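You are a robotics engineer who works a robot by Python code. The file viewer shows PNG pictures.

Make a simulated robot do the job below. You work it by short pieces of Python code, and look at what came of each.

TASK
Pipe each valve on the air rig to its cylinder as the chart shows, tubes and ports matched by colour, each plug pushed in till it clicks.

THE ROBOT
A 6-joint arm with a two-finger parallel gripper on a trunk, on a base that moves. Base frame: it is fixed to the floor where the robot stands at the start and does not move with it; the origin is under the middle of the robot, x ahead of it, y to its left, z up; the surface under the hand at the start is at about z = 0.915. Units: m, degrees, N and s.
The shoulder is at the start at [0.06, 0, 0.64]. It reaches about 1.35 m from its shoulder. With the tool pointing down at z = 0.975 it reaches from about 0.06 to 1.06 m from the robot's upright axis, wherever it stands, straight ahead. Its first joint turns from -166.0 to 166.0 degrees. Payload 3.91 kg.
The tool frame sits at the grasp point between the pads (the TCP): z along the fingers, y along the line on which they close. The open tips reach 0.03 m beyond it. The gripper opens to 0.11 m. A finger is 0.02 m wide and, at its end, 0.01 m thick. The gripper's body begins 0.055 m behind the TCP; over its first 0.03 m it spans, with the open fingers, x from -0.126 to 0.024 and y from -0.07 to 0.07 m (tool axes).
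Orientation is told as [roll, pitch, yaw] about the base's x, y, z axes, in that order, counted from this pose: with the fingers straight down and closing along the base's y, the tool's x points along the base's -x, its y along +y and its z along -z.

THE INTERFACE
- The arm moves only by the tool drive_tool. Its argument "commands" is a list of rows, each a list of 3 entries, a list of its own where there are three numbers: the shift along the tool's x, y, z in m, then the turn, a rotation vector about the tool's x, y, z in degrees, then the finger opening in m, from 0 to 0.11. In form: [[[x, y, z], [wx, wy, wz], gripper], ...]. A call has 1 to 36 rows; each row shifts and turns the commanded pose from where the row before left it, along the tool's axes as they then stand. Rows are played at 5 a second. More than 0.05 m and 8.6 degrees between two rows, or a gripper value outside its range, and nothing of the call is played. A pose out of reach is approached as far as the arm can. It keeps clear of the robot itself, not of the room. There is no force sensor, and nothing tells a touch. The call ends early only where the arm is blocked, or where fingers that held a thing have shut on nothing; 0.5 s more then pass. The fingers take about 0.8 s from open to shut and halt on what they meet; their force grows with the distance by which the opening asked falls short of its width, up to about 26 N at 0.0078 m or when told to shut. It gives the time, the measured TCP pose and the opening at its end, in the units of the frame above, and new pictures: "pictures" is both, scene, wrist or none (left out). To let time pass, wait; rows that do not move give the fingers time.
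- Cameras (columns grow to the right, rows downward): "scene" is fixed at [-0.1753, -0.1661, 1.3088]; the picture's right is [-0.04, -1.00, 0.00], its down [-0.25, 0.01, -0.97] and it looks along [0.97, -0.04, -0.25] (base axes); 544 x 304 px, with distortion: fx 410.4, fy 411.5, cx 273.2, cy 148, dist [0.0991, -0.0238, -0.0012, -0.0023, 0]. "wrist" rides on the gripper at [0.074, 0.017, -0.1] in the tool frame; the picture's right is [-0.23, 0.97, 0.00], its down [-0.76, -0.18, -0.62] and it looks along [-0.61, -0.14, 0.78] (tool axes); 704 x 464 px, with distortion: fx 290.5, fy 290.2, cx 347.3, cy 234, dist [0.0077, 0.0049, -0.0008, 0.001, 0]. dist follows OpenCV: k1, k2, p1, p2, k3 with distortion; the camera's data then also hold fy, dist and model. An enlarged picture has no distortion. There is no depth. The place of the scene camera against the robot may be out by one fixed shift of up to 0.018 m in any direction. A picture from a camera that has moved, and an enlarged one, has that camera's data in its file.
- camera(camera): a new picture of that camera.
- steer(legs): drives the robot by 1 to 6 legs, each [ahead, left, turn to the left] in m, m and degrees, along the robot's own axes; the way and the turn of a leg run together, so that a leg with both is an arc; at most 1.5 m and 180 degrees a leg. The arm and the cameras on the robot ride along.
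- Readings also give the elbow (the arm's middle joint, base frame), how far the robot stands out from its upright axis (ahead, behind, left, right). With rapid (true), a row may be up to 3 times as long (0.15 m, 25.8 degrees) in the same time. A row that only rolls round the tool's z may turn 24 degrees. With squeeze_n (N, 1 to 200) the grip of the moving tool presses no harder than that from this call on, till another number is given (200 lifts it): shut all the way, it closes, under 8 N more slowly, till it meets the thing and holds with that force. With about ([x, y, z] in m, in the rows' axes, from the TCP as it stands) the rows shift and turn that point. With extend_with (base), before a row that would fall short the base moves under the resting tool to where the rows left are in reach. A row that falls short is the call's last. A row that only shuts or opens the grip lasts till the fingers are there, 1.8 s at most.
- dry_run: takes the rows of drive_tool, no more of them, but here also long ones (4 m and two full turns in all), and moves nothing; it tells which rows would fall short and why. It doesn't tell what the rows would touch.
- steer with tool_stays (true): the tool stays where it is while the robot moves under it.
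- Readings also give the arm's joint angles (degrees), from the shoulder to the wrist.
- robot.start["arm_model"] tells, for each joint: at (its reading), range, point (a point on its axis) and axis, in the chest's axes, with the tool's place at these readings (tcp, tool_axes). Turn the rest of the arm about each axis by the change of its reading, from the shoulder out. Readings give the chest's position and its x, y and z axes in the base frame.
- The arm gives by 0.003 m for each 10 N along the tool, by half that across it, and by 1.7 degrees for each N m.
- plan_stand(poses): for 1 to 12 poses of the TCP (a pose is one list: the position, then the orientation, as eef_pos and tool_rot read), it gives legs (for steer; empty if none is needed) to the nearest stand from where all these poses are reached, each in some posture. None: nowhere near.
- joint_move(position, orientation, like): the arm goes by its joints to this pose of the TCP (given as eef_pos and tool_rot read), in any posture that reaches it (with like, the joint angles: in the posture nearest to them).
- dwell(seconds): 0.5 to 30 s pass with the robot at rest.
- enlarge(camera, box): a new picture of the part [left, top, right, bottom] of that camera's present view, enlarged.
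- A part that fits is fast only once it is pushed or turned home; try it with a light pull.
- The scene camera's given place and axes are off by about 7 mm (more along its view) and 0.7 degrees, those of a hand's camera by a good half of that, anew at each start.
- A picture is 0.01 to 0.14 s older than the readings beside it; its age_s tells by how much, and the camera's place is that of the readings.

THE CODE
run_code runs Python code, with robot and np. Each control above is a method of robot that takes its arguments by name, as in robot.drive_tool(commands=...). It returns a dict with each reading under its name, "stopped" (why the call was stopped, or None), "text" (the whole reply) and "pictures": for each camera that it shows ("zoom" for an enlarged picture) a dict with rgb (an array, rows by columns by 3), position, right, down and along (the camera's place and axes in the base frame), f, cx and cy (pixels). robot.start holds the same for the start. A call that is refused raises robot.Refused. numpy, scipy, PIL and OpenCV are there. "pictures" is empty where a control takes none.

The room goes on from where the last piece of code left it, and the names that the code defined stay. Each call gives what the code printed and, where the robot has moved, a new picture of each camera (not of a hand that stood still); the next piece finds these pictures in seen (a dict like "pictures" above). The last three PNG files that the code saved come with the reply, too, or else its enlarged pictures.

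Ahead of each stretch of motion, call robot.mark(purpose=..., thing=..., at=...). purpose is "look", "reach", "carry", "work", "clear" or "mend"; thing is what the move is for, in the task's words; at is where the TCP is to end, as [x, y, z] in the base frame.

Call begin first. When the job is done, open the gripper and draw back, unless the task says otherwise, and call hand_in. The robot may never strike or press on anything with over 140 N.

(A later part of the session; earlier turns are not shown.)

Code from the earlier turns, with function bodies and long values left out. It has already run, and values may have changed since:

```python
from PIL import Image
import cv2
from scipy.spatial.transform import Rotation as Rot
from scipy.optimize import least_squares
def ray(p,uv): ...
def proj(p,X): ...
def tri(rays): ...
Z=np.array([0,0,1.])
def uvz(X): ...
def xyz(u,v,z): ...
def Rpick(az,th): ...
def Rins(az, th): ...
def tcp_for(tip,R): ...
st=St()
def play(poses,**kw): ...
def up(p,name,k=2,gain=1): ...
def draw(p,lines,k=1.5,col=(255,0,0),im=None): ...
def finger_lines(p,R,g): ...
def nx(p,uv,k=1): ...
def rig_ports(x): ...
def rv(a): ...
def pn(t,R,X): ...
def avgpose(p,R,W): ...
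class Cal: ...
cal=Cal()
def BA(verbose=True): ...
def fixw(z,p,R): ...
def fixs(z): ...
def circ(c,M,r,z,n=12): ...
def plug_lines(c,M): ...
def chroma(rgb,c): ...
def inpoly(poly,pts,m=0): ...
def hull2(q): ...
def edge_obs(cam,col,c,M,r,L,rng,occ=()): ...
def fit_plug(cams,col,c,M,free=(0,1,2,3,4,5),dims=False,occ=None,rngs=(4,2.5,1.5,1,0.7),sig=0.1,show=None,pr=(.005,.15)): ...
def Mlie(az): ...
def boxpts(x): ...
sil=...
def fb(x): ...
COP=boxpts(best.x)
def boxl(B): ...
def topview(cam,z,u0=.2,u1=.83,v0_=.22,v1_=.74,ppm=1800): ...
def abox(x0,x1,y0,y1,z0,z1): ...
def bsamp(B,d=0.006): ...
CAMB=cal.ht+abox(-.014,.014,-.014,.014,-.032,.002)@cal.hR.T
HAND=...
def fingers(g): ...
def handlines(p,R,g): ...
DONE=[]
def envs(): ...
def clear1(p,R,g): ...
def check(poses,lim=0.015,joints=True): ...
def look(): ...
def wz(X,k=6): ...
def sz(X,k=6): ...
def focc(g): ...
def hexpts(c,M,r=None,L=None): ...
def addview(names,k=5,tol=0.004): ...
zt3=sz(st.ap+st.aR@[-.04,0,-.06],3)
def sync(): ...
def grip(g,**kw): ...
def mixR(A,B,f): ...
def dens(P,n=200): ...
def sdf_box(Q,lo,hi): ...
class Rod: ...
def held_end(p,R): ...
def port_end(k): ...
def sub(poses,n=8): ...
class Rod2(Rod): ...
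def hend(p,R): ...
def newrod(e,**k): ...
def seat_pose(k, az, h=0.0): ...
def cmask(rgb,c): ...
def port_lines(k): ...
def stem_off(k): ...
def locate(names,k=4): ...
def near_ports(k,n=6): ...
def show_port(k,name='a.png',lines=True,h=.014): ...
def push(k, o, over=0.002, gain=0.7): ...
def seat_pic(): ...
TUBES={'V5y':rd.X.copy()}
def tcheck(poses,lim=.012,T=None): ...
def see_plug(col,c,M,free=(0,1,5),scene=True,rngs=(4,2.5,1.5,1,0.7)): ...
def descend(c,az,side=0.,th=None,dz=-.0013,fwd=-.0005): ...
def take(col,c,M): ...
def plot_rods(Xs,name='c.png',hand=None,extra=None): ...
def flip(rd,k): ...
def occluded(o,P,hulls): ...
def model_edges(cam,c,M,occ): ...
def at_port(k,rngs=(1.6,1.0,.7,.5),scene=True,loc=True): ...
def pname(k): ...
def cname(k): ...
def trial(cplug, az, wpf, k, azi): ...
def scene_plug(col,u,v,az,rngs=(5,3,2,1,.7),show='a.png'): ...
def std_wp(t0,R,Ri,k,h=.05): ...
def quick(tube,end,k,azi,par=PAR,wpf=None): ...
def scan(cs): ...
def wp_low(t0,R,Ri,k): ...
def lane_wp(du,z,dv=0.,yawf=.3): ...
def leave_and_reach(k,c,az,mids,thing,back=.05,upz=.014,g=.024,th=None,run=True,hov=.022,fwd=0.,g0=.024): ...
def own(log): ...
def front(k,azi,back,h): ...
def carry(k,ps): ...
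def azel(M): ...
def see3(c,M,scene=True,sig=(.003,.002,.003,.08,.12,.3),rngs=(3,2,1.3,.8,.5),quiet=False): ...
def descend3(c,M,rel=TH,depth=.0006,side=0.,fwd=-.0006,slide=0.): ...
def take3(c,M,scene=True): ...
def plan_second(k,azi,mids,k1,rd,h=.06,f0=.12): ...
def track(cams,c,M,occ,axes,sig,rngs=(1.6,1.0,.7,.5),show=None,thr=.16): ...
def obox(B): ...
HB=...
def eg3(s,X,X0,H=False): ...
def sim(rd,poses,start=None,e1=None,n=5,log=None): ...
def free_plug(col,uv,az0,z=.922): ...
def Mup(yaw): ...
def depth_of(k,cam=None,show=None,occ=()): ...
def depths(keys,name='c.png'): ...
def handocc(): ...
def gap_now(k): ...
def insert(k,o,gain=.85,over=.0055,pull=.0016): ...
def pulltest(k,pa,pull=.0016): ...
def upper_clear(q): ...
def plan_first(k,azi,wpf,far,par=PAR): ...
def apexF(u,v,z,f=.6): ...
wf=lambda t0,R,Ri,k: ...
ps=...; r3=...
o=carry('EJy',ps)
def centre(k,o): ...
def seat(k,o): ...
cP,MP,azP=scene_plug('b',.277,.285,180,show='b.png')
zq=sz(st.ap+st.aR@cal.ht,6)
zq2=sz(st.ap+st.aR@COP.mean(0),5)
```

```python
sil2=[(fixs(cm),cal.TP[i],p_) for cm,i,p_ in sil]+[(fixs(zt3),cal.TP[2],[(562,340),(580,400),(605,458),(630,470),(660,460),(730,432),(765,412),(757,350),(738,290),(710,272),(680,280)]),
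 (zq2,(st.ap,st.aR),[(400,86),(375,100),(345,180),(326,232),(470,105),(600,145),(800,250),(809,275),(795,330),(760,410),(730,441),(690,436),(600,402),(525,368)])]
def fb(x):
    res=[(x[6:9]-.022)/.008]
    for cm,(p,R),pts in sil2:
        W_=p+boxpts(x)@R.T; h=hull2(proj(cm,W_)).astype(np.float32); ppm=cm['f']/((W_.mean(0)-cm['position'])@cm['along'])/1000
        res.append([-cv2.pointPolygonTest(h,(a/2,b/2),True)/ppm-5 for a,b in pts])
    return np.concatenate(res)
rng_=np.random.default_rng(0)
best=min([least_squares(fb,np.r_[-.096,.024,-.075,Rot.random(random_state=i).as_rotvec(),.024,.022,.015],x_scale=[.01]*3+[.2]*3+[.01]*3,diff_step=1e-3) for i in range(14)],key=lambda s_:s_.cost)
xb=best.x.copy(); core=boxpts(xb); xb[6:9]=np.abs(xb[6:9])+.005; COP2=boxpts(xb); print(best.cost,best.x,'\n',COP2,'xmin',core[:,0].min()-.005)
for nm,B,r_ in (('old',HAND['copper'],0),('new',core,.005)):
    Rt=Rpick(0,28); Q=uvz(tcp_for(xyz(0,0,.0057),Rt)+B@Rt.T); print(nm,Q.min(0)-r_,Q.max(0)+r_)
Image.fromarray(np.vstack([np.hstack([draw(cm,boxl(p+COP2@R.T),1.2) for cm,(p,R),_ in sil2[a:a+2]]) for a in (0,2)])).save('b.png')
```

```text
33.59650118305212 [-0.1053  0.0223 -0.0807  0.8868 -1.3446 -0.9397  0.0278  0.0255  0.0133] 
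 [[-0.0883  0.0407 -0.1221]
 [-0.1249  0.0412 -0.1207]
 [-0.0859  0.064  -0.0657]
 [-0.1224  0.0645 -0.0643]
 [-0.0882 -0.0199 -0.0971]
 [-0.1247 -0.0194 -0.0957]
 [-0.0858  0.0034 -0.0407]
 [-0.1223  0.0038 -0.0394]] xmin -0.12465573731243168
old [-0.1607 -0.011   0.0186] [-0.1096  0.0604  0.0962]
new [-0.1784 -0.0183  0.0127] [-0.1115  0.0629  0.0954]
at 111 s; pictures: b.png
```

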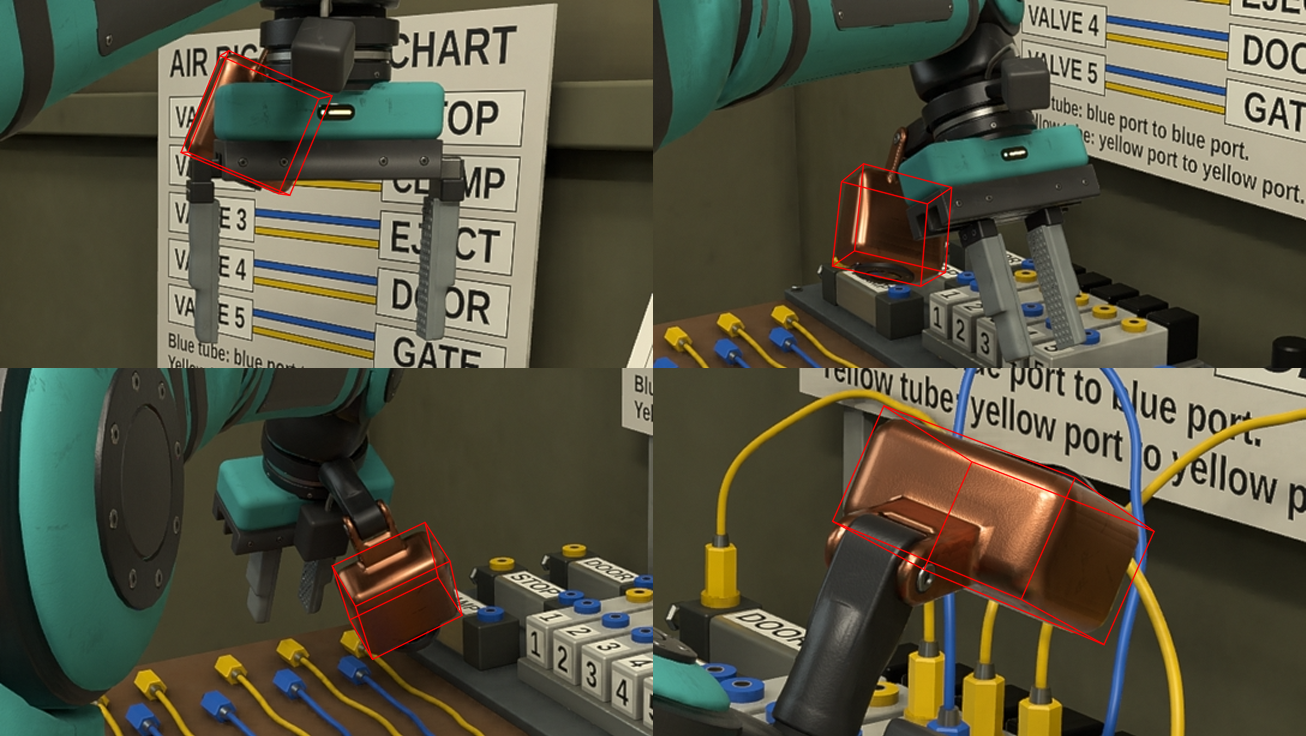

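```python
def tray(v,uv):
    cm,(p,R),_=sil2[v]; o,d=ray(cm,np.array(uv)/2); return R.T@(o-p),R.T@d
cor={'A':((735,312),(385,92)),'B':((595,383),(662,210)),'C':((628,473),(812,260)),'E':((561,336),(605,390)),'F':((715,270),(322,245))}
CC={}
for k,(a,b) in cor.items(): CC[k],e=tri([tray(2,a),tray(3,b)]); print(k,CC[k],round(e[0],4))
e1_=CC['A']-CC['B'];e2_=CC['C']-CC['B'];e3_=CC['E']-CC['B']; Mx=np.array([e/np.linalg.norm(e) for e in (e1_,e2_,e3_)]).T; print(Mx.T@Mx,[np.linalg.norm(e) for e in (e1_,e2_,e3_)])
u_,_,vt=np.linalg.svd(Mx); Mx=u_@vt
if np.linalg.det(Mx)<0: Mx[:,2]*=-1
x0=np.r_[CC['B']+(e1_+e2_+e3_)/2,Rot.from_matrix(Mx).as_rotvec(),[np.linalg.norm(e)/2-.003 for e in (e1_,e2_,e3_)]]
s_=least_squares(lambda x:np.r_[fb(x)[3:],(x-x0)/([.002]*3+[.04]*3+[.002]*3)],x0,x_scale=[.01]*3+[.2]*3+[.01]*3,diff_step=1e-3)
xb=s_.x.copy(); core=boxpts(xb); xb[6:9]+=.005; COP2=boxpts(xb); print(s_.cost,xb,'xmin',core[:,0].min()-.005)
Rt=Rpick(0,28); Q=uvz(tcp_for(xyz(0,0,.0057),Rt)+core@Rt.T); print(Q.min(0)-.005,Q.max(0)+.005)
Image.fromarray(np.vstack([np.hstack([draw(cm,boxl(p+COP2@R.T),1.2) for cm,(p,R),_ in sil2[a:a+2]]) for a in (0,2)])).save('b.png')
```

```text
A [-0.1198  0.0374 -0.1213] 0.0004
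B [-0.1184 -0.0149 -0.0966] 0.0008
C [-0.1223  0.0059 -0.0443] 0.0008
E [-0.0873 -0.0148 -0.0926] 0.001
F [-0.0914  0.0436 -0.1166] 0.0004
[[ 1.     -0.0606 -0.0768]
 [-0.0606  1.      0.0504]
 [-0.0768  0.0504  1.    ]] [np.float64(0.05783029647621159), np.float64(0.05635521751026291), np.float64(0.031291845701046025)]
39.42925864227657 [-0.1054  0.0219 -0.0812  0.8499  1.3926  0.9755  0.033   0.0307  0.0181] xmin -0.1264319911740093
[-0.1784 -0.0197  0.0132] [-0.1121  0.0635  0.0955]
at 111 s; pictures: b.png
```

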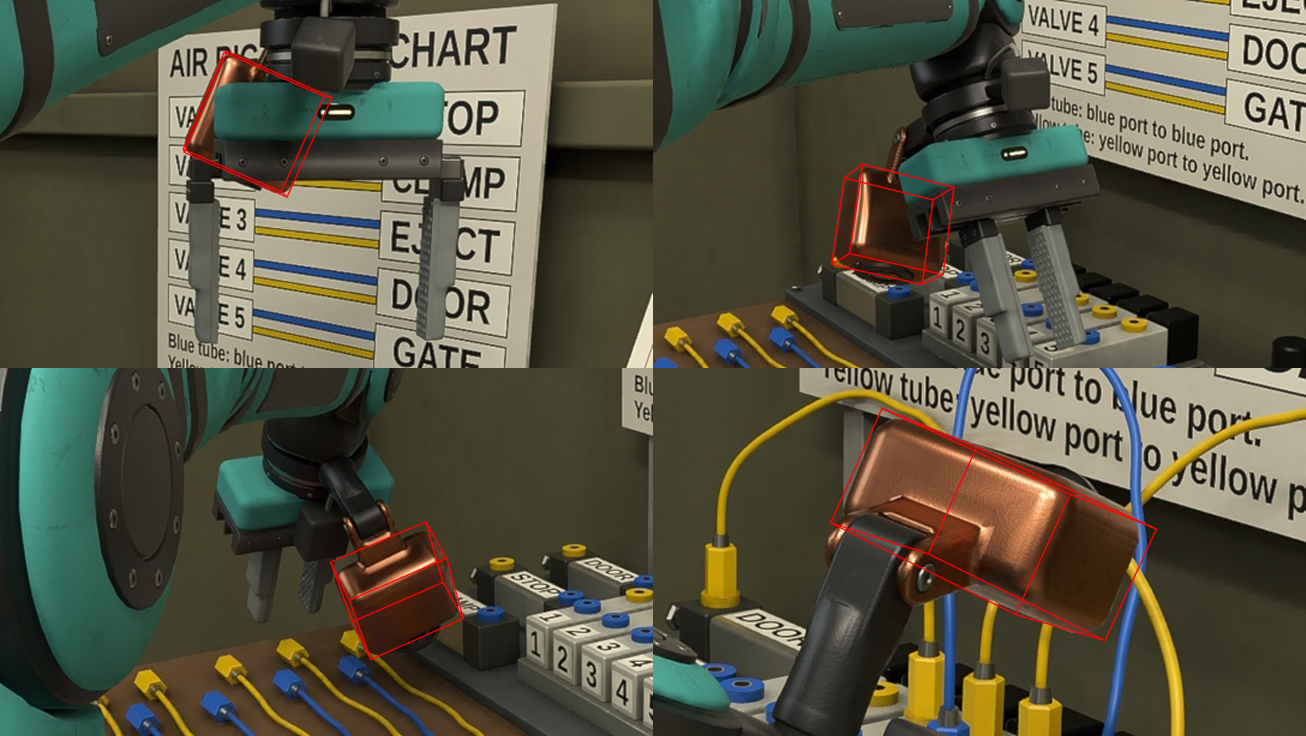

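```python
xb2=xb.copy(); xb2[6:9]-=.001; COP=boxpts(xb2); Ax=rv(xb[3:6]); nl=Ax[:,1]*np.sign(Ax[2,1])
HAND['copper']=np.vstack([bsamp(COP),circ(xb[:3]+nl*xb[7],np.array([Ax[:,0],np.cross(nl,Ax[:,0]),nl]).T,.016,.005,20)])
HAND['bracket']=bsamp(abox(-.11,-.04,-.012,.02,-.14,-.11),.008)
CAMB=cal.ht+abox(-.012,.012,-.012,.012,-.028,.001)@cal.hR.T; HAND['cam']=bsamp(CAMB)
HB[0]=obox(COP); HB[-1]=obox(CAMB)
if leave_and_reach('EJy',cP,azP,[(.285,.42,1.005,.4)],'plug of a blue tube',back=.035):
    c,M,az=see_plug('b',cP,MP,scene=False)
    up(sz(xyz(.48,.6,1.04),2.2),'b.png',2)
```

```text
rows 18 near: {'fing/EJ': (12.1, 0), 'fing/portEJy': (6.8, 0), 'fing/plugEJy': (3.6, 0)}
 q min [  6. -25. 116. -71.  37. -37.] max [ 22. -17. 127. -16. 100.  87.] step [ 2.  2.  2.  9.  5. 14.]
tubes: {}
at grip {('copper', 'table'): 11.8, ('fing', 'table'): 1.0}
t 111.6 tip [0.2833 0.5582 0.9786] err mm [-0.9  0.8  2. ] rot err [-0.09 -0.47  0.1 ] gap 0.0236 q [22.4, -17.7, 0.0, 126.8, -71.6, 36.7, 87.8]
t 115.9 tip [0.2753 0.2843 0.9438] err mm [-1.   0.7  1.1] rot err [ 0.75 -0.1   0.28] gap 0.0236 q [6.2, -17.0, 0.0, 119.0, -17.4, 99.9, -37.1]
wrist [0.2761 0.2835 0.922 ] az 178.8 [52] 0.4 1.0
tip now [0.2759 0.2841 0.9434]
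at 116 s; pictures: scene, wrist, a.png, b.png
```

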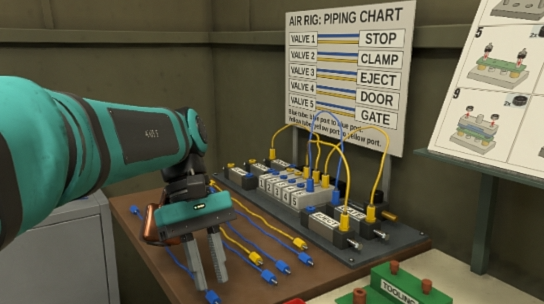

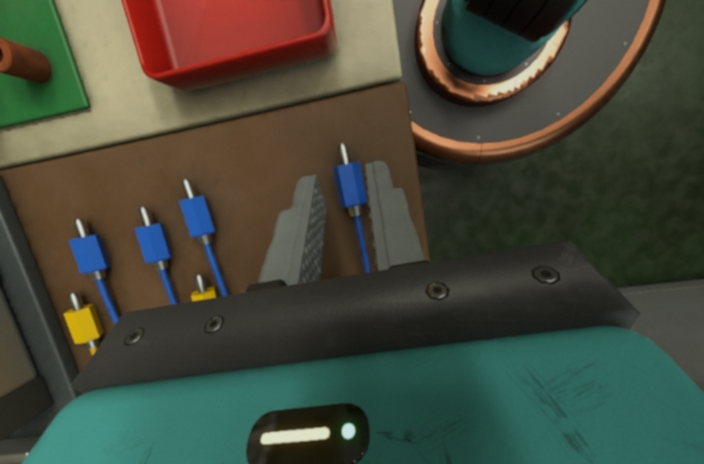

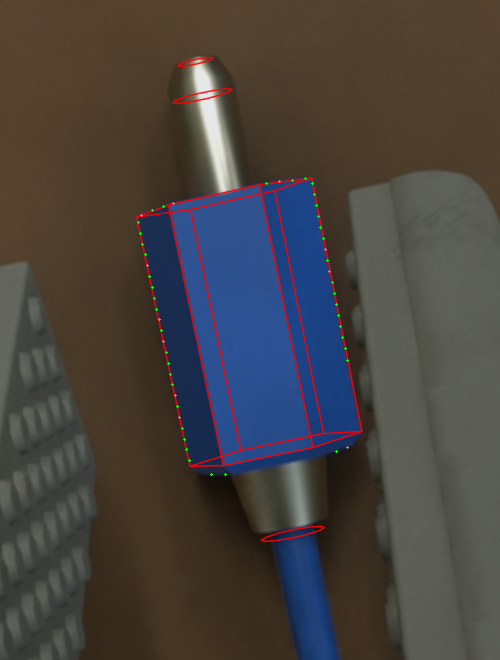

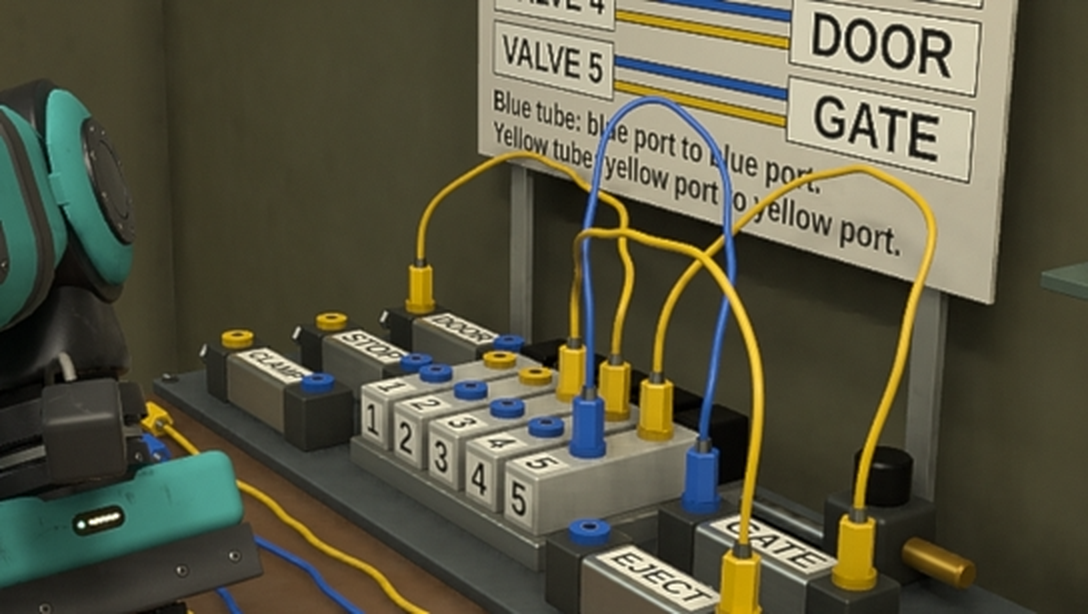

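```python
r=descend(c,az,dz=-.0008,fwd=-.0012); ok=take('b',c,M)
if ok:
    wf=lambda t0,R,Ri,k: apexF(.335,.32,1.11,.62)(t0,R,Ri,k)+[(xyz(.475,.50,1.04),Ri)]
    ps,rd,ok=plan_first('V4b',92,wf,(.681,.278))
    if ok: o=carry('V4b',ps)
```

```text
rows 3 near: {'fing/table': (1.5, 2)}
t 116.9 tip [0.276  0.2831 0.9207] err mm [-1.3 -0.4 -0.5] rot err [-0.28  0.1  -0.22] gap 0.0236 q [6.3, -16.5, 0.0, 120.9, -16.9, 98.0, -37.3]
plug in tool [ 0.5693 -0.0876 29.8238] axis [0.8822 0.0047 0.4708] [58] 1.0 tip [0.276  0.2835 0.9216]
t 117.4 tip [0.276  0.2832 0.9207] err mm [-1.3 -0.3 -0.5] rot err [-0.28  0.1  -0.22] gap 0.0147 q [6.3, -16.5, 0.0, 120.9, -16.9, 98.1, -37.3]
rows 21 near: {'fing/plugV5b': (9.5, 20), 'fing/valves': (7.9, 20), 'fing/vports': (1.9, 20)}
 q min [ -1. -26. 108. -69.  48. -37.] max [  9.  -1. 121. -16.  98.  91.] step [ 3.  3.  2.  7.  5. 11.]
tubes: {}
[(0.669, 0.278, 0.922, 357, 0), (0.663, 0.278, 0.922, 350, 0), (0.642, 0.285, 0.923, 343, -8), (0.638, 0.291, 0.924, 323, -11), (0.642, 0.295, 0.923, 293, -4), (0.643, 0.296, 0.922, 288, -1), (0.634, 0.315, 0.922, 290, 0)]
END (array([0.634, 0.315, 0.922]), 289, 0, -35)
{}
own tube near {'body': [18, 19, 20, 21, 22]}
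t 122.0 tip [0.4816 0.6014 1.0076] err mm [ 2.   1.1 -1.2] rot err [-0.19 -0.18 -0.05] gap 0.0147 q [9.3, -1.7, 0.0, 108.5, -67.5, 49.1, 88.7]
located by ['V2y', 'V2b', 'EJb', 'V1y', 'V1b', 'DOb'] shift [-0.3   0.35  0.08] [ 0.04 -0.07 -0.02] max res 0.3
in-hand change mm [ 0.12 -0.28 -0.13] deg [ 0.4  0.  -0. ] [133, 62] 0.92
stem tip off [1.85 1.27 5.89] axis [ 0.001 -0.002 -1.   ]
at 122 s; pictures: scene, wrist, b.png, a.png
```

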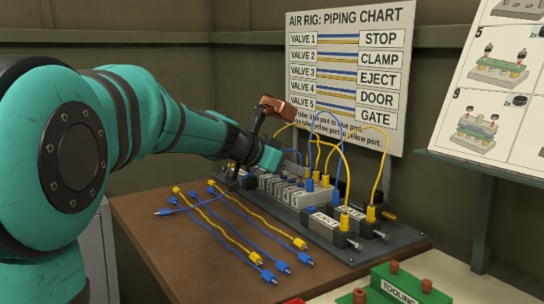

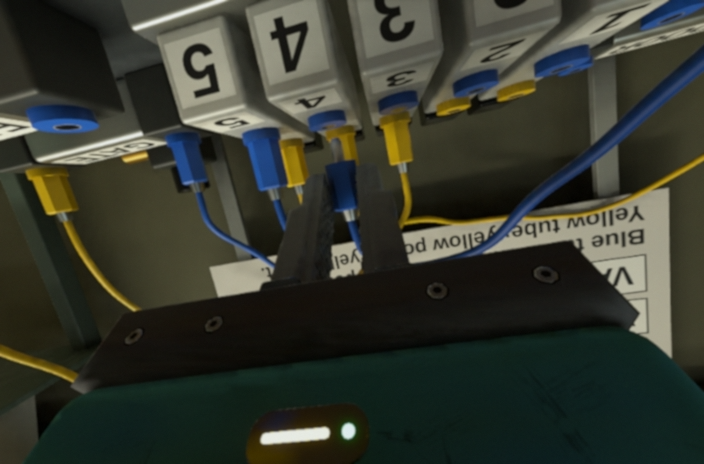

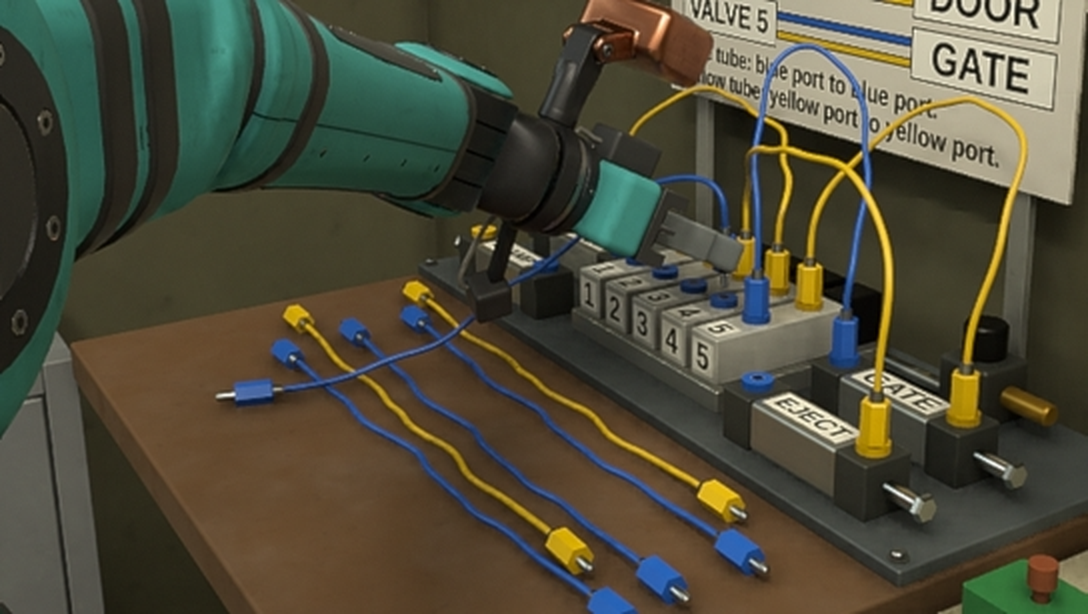

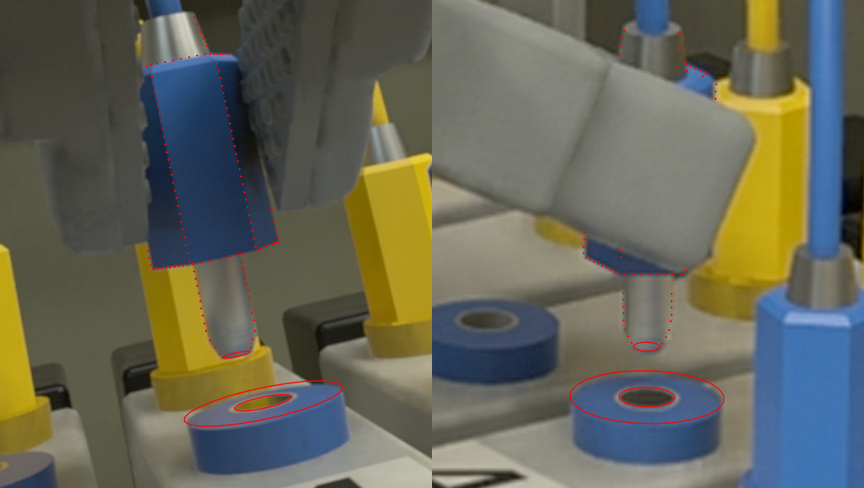

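```python
ok=seat('V4b',o)
cP,MP=free_plug('b',(165,212),290)
```

```text
t 123.0 tip [0.4791 0.6009 0.9985] err mm [-0.9 -0.1  0.4] rot err [-0.08 -0.22  0.01] gap 0.0147 q [9.3, -1.8, 0.0, 109.6, -68.6, 48.5, 90.2]
stem tip off [ 0.38  0.01 -3.48] axis [ 0.002  0.002 -1.   ]
t 123.8 tip [0.4802 0.601  0.9899] err mm [0.2 0.  4.7] rot err [-0.1  -0.82  0.1 ] gap 0.0147 q [9.2, -1.6, 0.0, 110.7, -70.5, 48.2, 92.4]
stem tip off [  0.66   0.37 -12.47] axis [ 0.003  0.013 -1.   ]
scene gap 0.27 [54] 0.91
t 124.3 tip [0.4801 0.6013 0.9899] err mm [ 0.1  0.3 -2.4] rot err [ 0.23  0.08 -0.04] gap 0.0147 q [9.3, -1.6, 0.0, 110.3, -69.1, 48.3, 91.1]
stem tip off [  0.28   0.16 -11.96] axis [-0.002 -0.002 -1.   ]
scene gap -0.06 [58] 0.88
free plug [0.6257 0.3286 0.922 ] [287.2   0.9] roll -0.3 [184] 0.98
at 124 s; pictures: scene, wrist, a.png, c.png, b.png
```

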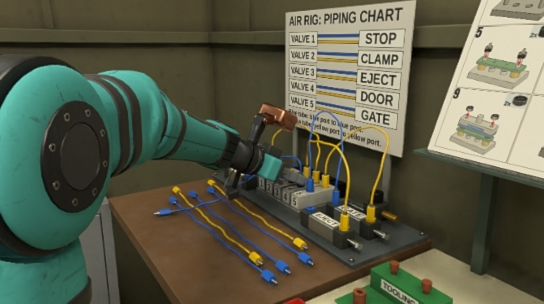

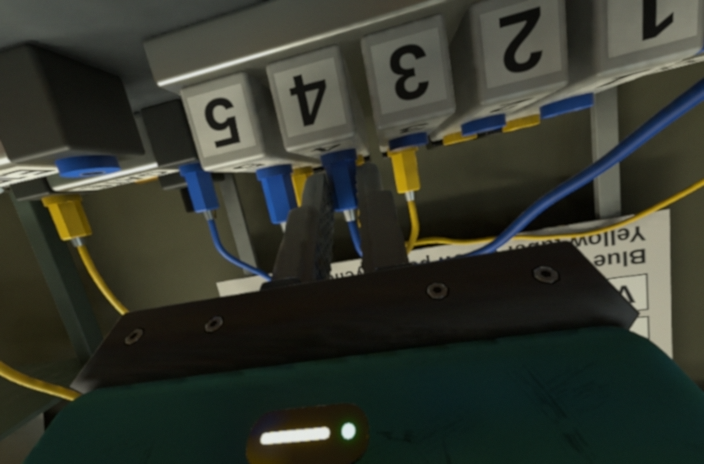

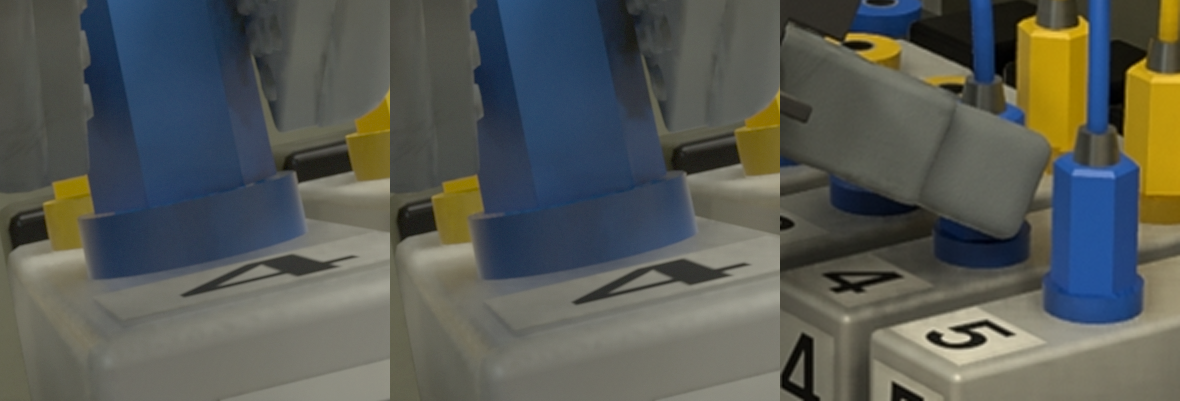

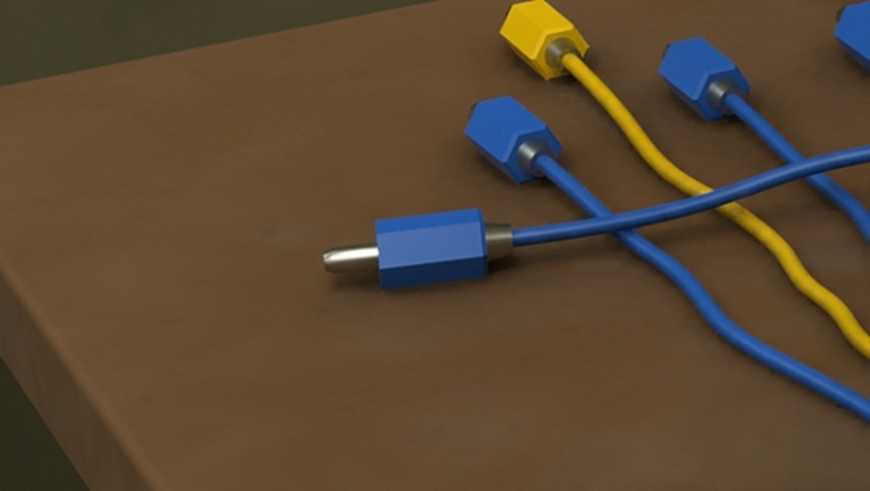

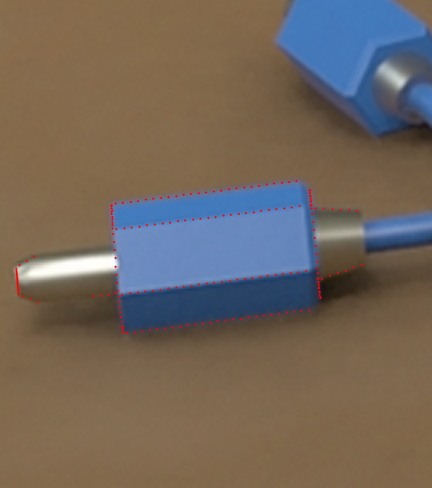

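```python
DONE.append('V4b'); TUBES['cur']=rd.X.copy(); azP,tlP=azel(MP)
if leave_and_reach('V4b',cP,azP,[(.495,.47,1.04,.15),(.57,.36,1.04,.65)],'other plug of the blue tube',back=.04,upz=.018,g0=.023,th=28.7):
    c,M=see3(cP,MP)
```

```text
rows 15 near: {'fing/valves': (12.8, 0), 'fing/vports': (6.8, 0), 'fing/plugV5b': (5.8, 0), 'fing/plugV4b': (3.0, 0)}
 q min [ -1.  -6.  90. -69.  48.  67.] max [  9.   8. 110.  27.  89.  91.] step [3. 2. 3. 8. 5. 4.]
tubes: {'copper/cur': [(13, 7), (14, -2)]}
at grip {('copper', 'table'): 10.1, ('fing', 'table'): 0.9}
t 124.9 tip [0.4796 0.5997 0.9913] err mm [-0.2 -1.1  0.6] rot err [0.   0.09 0.  ] gap 0.0223 q [9.3, -1.7, 0.0, 110.2, -68.8, 48.4, 90.7]
t 128.4 tip [0.6266 0.3276 0.9452] err mm [ 0.9 -1.   2.5] rot err [-0.19  0.   -0.02] gap 0.0223 q [6.3, 7.8, 0.0, 94.0, 27.0, 88.5, 67.2]
plug [0.6275 0.3289 0.9212] az,tilt [286.1   0.7] roll -0.1 [155, 200] 0.96 | in tool [-12.4   1.   50.4] [ 0.871 -0.021  0.49 ]
at 128 s; pictures: scene, wrist, a.png
```

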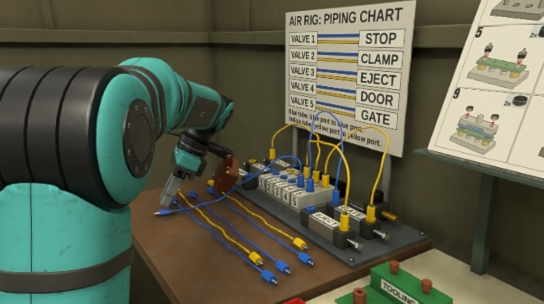

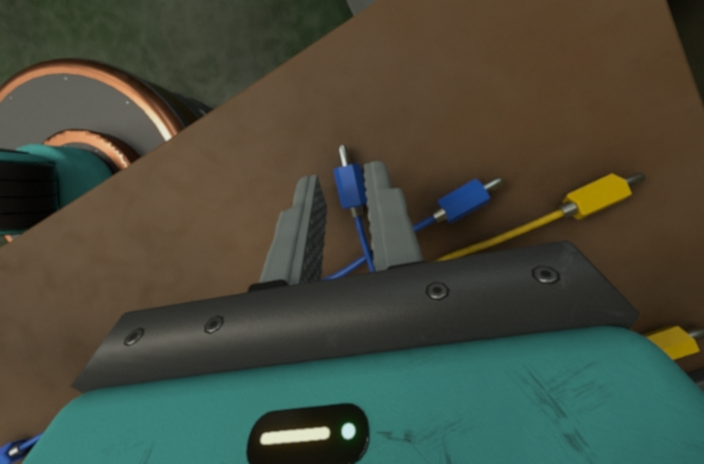

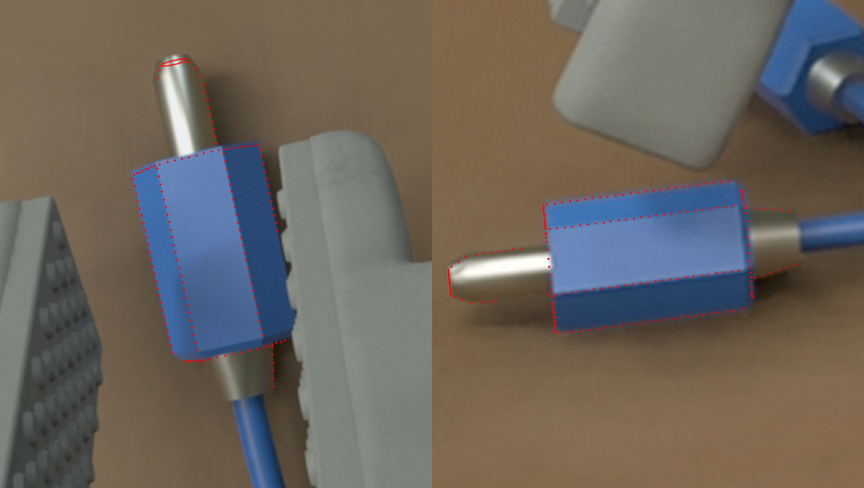

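```python
r=descend3(c,M,rel=29.3,depth=.0004,fwd=-.0018); ok=take3(c,M)
if ok:
    TUBES.pop('cur'); ps,r3,ok=plan_second('DOb',99,[(.635,.53,1.035,.9),(.644,.665,1.01,1)],'V4b',rd,h=.04)
```

```text
rows 3 near: {'fing/table': (1.0, 2)}
t 129.5 tip [0.6249 0.3318 0.9204] err mm [-2.2  1.2 -0.4] rot err [-0.21  0.19  0.2 ] gap 0.0223 q [6.6, 8.5, 0.0, 95.7, 26.8, 86.9, 65.0]
plug [0.627  0.329  0.9216] az,tilt [285.8   1.6] roll -0.0 [179, 114] 0.95 | in tool [ 3.9  1.2 30.6] [ 0.863 -0.008  0.506]
t 130.1 tip [0.6246 0.3318 0.9204] err mm [-2.4  1.2 -0.4] rot err [0.04 0.19 0.12] gap 0.0147 q [6.6, 8.5, 0.0, 95.7, 26.8, 87.0, 65.0]
plug [0.6255 0.3287 0.9216] az,tilt [285.6   1.3] roll 0.3 [134, 107] 0.97 | in tool [ 3.8  0.1 30.6] [ 0.865 -0.01   0.501]
rows 17 near: {'fing/table': (7.9, 0), 'cam/CL': (7.9, 16), 'fing/portDOb': (4.7, 16)}
 q min [ -3.   7.  84. -63.  59.  65.] max [ 7. 19. 96. 27. 87. 89.] step [2. 2. 2. 8. 2. 3.]
tubes: {'copper/DOy': [(16, 0)]}
own tube near {'copper': [0, 1, 2, 3]}
max span 0.296 start 0.3 twist 133
at 130 s; pictures: scene, wrist, a.png, c.png
```

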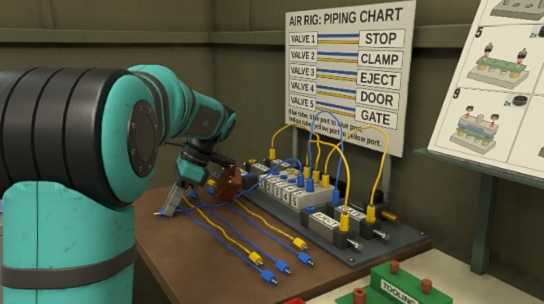

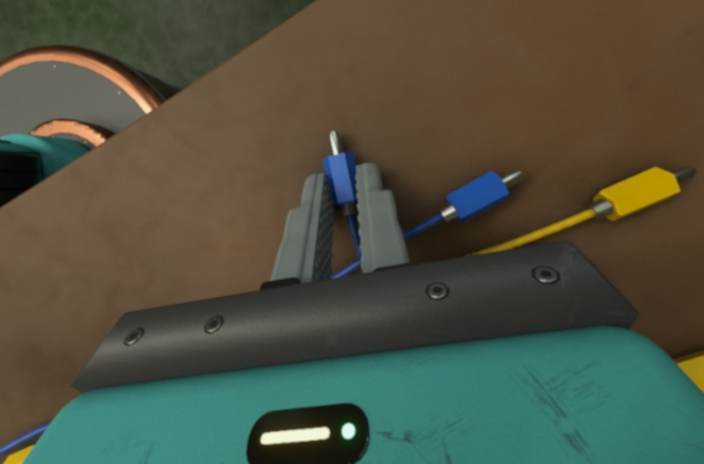

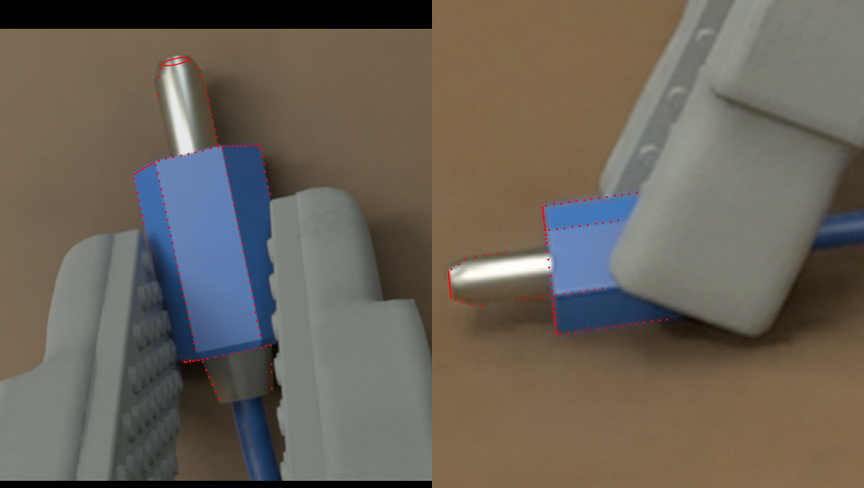

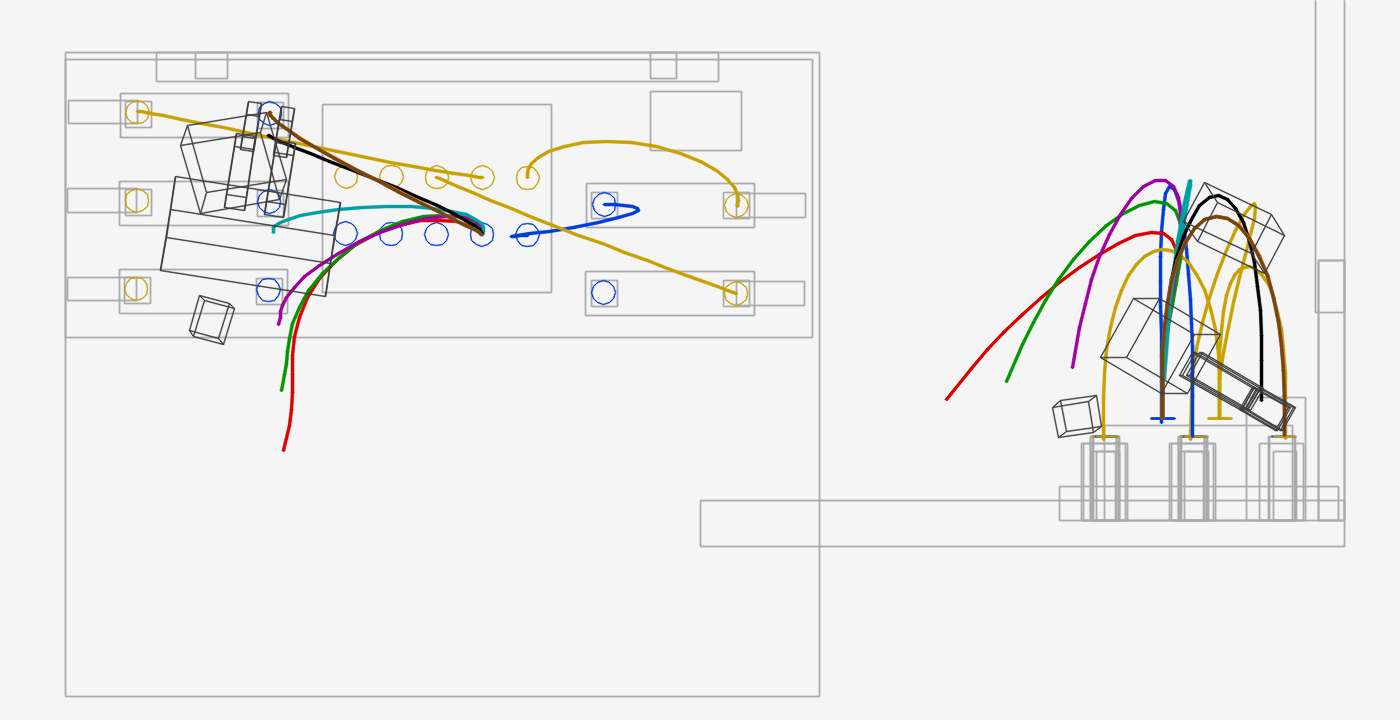

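```python
o=carry('DOb',ps); up(sz(xyz(.6,.62,1.04),3),'b.png',2)
```

```text
t 133.9 tip [0.6446 0.6934 0.9991] err mm [ 2.1 -1.2  1.2] rot err [-0.4  0.3  0. ] gap 0.0147 q [6.1, 17.9, 0.0, 84.0, -61.7, 59.9, 86.9]
located by ['STb', 'DOb', 'V1y', 'V2y'] shift [-0.8  -0.08 -0.55] [ 0.06 -0.   -0.07] max res 0.7
in-hand change mm [-0.01 -0.    0.12] deg [1.6 0.5 0.6] [141, 81] 0.97
stem tip off [ 1.55 -1.94  7.43] axis [ 0.007 -0.032 -0.999]
at 134 s; pictures: scene, wrist, a.png, b.png
```

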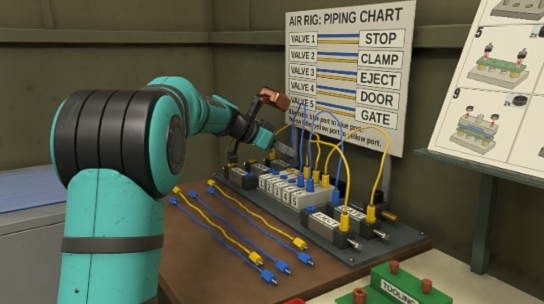

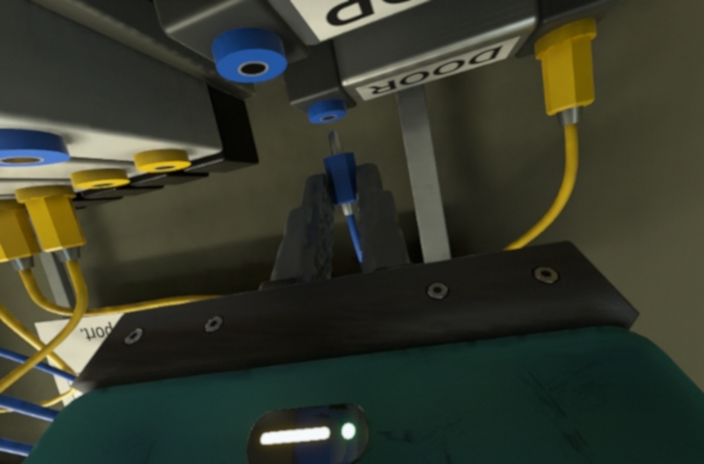

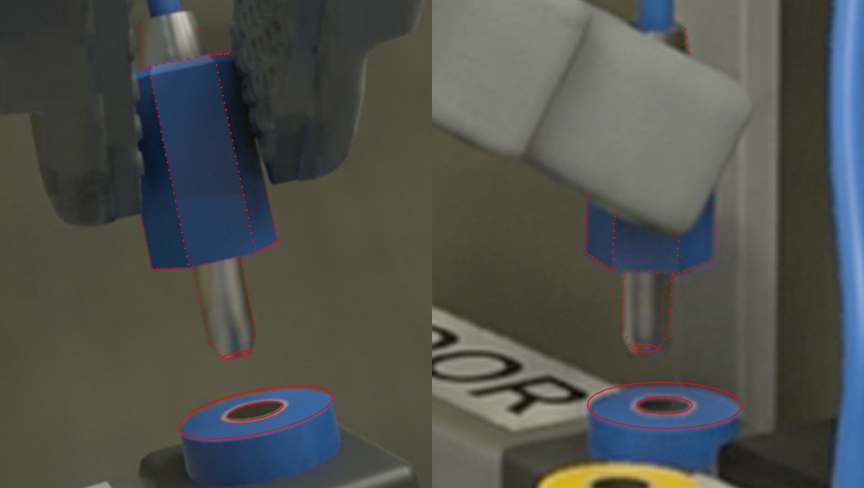

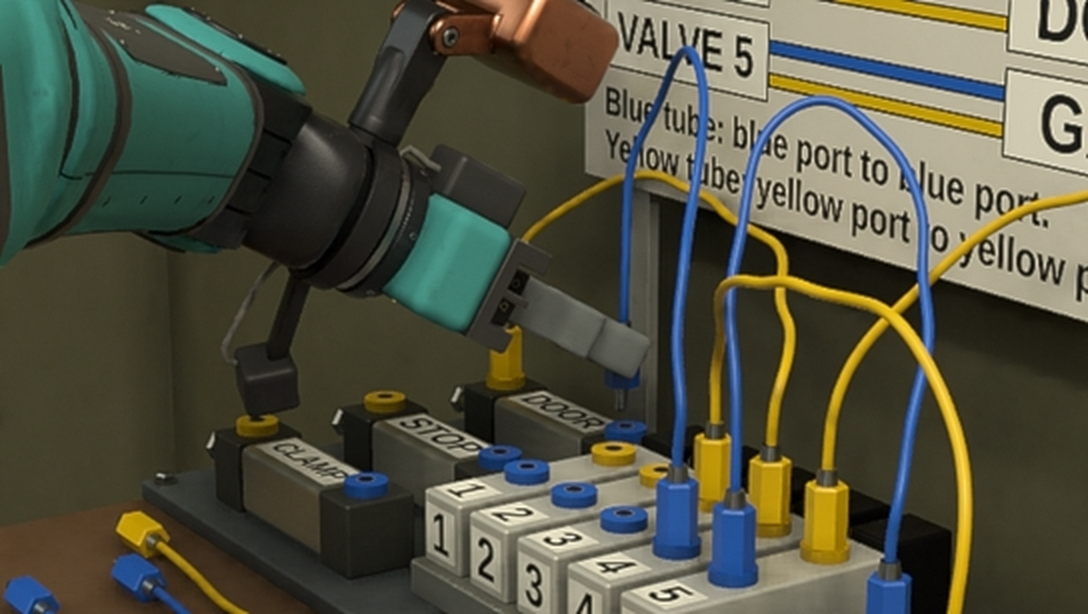

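```python
t_,R_=seat_pose('DOb',99,0); cl=clear1(tcp_for(t_,R_),R_,.0147); near={k:round(float(v)*1000,1) for k,v in cl.items() if v<.015}; print(near)
if min(near.values())>3: ok=seat('DOb',o)
up(sz(xyz(.6,.62,1.04),3),'b.png',2)
```

```text
{('cam', 'CL'): 5.8, ('fing', 'DO'): 12.3, ('fing', 'portDOb'): 6.8}
t 134.9 tip [0.6438 0.6948 0.9886] err mm [1.  0.6 1. ] rot err [-0.21 -0.41 -0.03] gap 0.0147 q [6.0, 17.9, 0.0, 85.9, -65.1, 59.1, 90.0]
stem tip off [ 1.03  0.49 -3.79] axis [ 0.     0.002 -1.   ]
t 135.8 tip [0.6425 0.6948 0.9794] err mm [-0.3  0.6  4.8] rot err [-0.14 -1.01  0.06] gap 0.0147 q [5.9, 18.0, 0.0, 86.9, -66.3, 58.6, 91.6]
stem tip off [ -0.06   0.4  -11.88] axis [ 0.001  0.013 -1.   ]
scene gap -1.09 [72] 0.79
t 136.2 tip [0.6426 0.695  0.9793] err mm [-0.2  0.8 -2.3] rot err [-0.1  -0.31 -0.08] gap 0.0147 q [6.0, 18.0, 0.0, 86.5, -65.3, 58.8, 90.7]
stem tip off [  0.89   0.95 -12.22] axis [-0.    -0.001 -1.   ]
scene gap -1.27 [79] 0.81
at 136 s; pictures: scene, wrist, a.png, b.png
```

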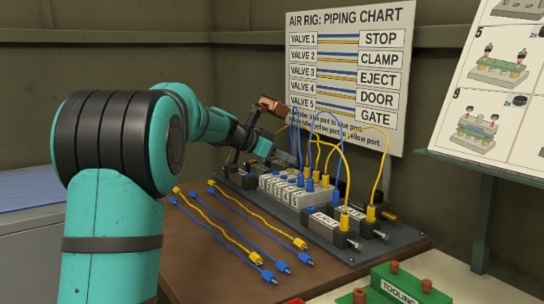

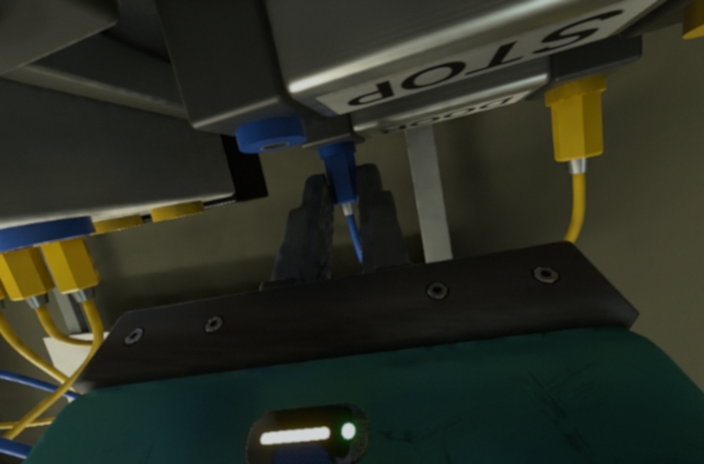

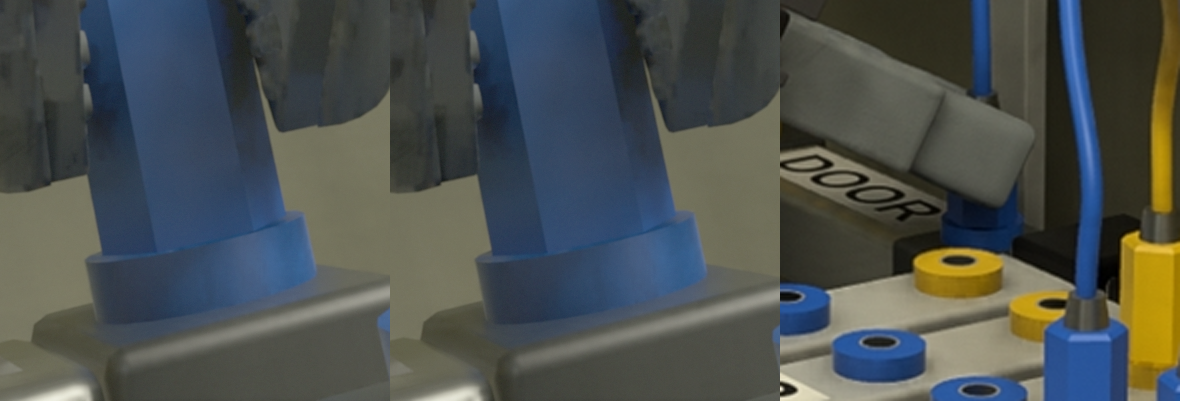

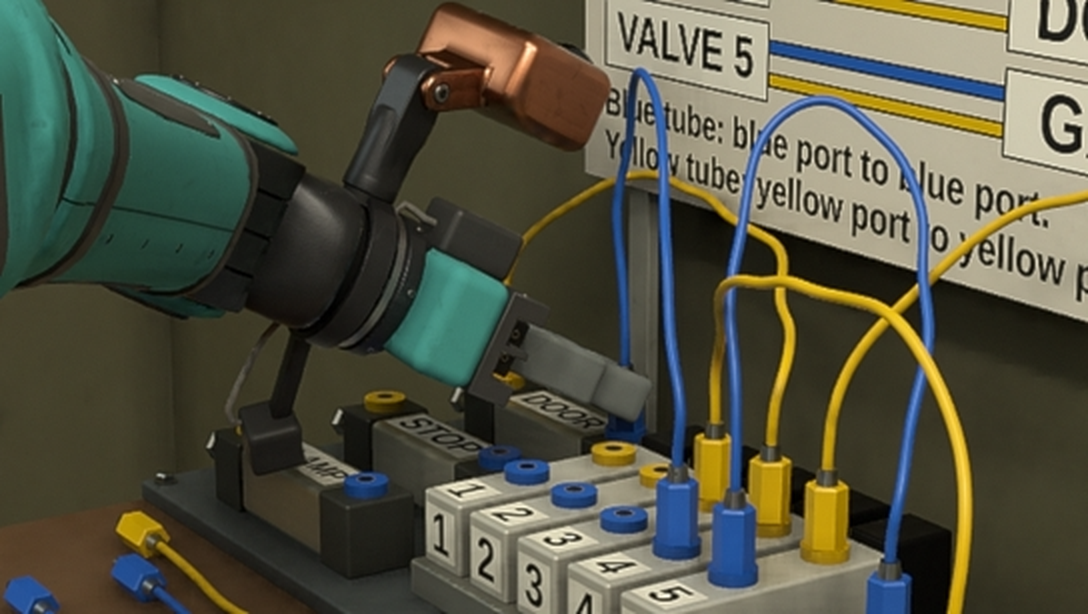

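```python
DONE.append('DOb'); TUBES['DOb']=r3.X.copy()
X=TUBES['EJy']; X[:,1]-=.02*np.clip((X[:,2]-1.0)/.1,0,1)
cP,MP,azP=scene_plug('y',.339,.4936,180,show=None)
if leave_and_reach('DOb',cP,azP,[(.62,.52,1.035,.1),(.44,.45,1.03,.62)],'plug of a yellow tube',back=.045,upz=.022):
    c,M,az=see_plug('y',cP,MP,scene=False)
    up(sz(xyz(.56,.62,1.04),2.6),'b.png',2)
```

```text
scene plug [0.3392 0.4933 0.922 ] az 180.6 [56] 0.19 1.0
rows 20 near: {'cam/CL': (11.2, 0), 'fing/portDOb': (11.0, 0), 'fing/plugDOb': (1.9, 0), 'fing/plate': (13.3, 19)}
 q min [ -2.  -4.  86. -65.  59. -47.] max [ 19.  18. 101. -17.  96.  91.] step [ 2.  3.  2.  6.  4. 10.]
tubes: {'body/EJy': [(18, 12)]}
at grip {('copper', 'table'): 11.8, ('body', 'portEJb'): 19.9, ('fing', 'table'): 1.0, ('fing', 'plate'): 5.6, ('fing', 'EJ'): 17.2}
t 136.9 tip [0.643  0.6943 0.9802] err mm [-0.4 -1.2  0.4] rot err [ 0.03  0.2  -0.01] gap 0.0236 q [6.0, 17.9, 0.0, 86.5, -65.0, 58.8, 90.4]
t 141.4 tip [0.3377 0.4906 0.9442] err mm [-1.5 -2.7  1.5] rot err [-0.12  0.3   0.04] gap 0.0236 q [18.8, 1.6, 0.0, 101.5, -20.9, 96.1, -47.2]
wrist [0.3394 0.4939 0.922 ] az 180.3 [58] 0.16 1.0
tip now [0.3379 0.4911 0.9438]
at 141 s; pictures: scene, wrist, a.png, b.png
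```

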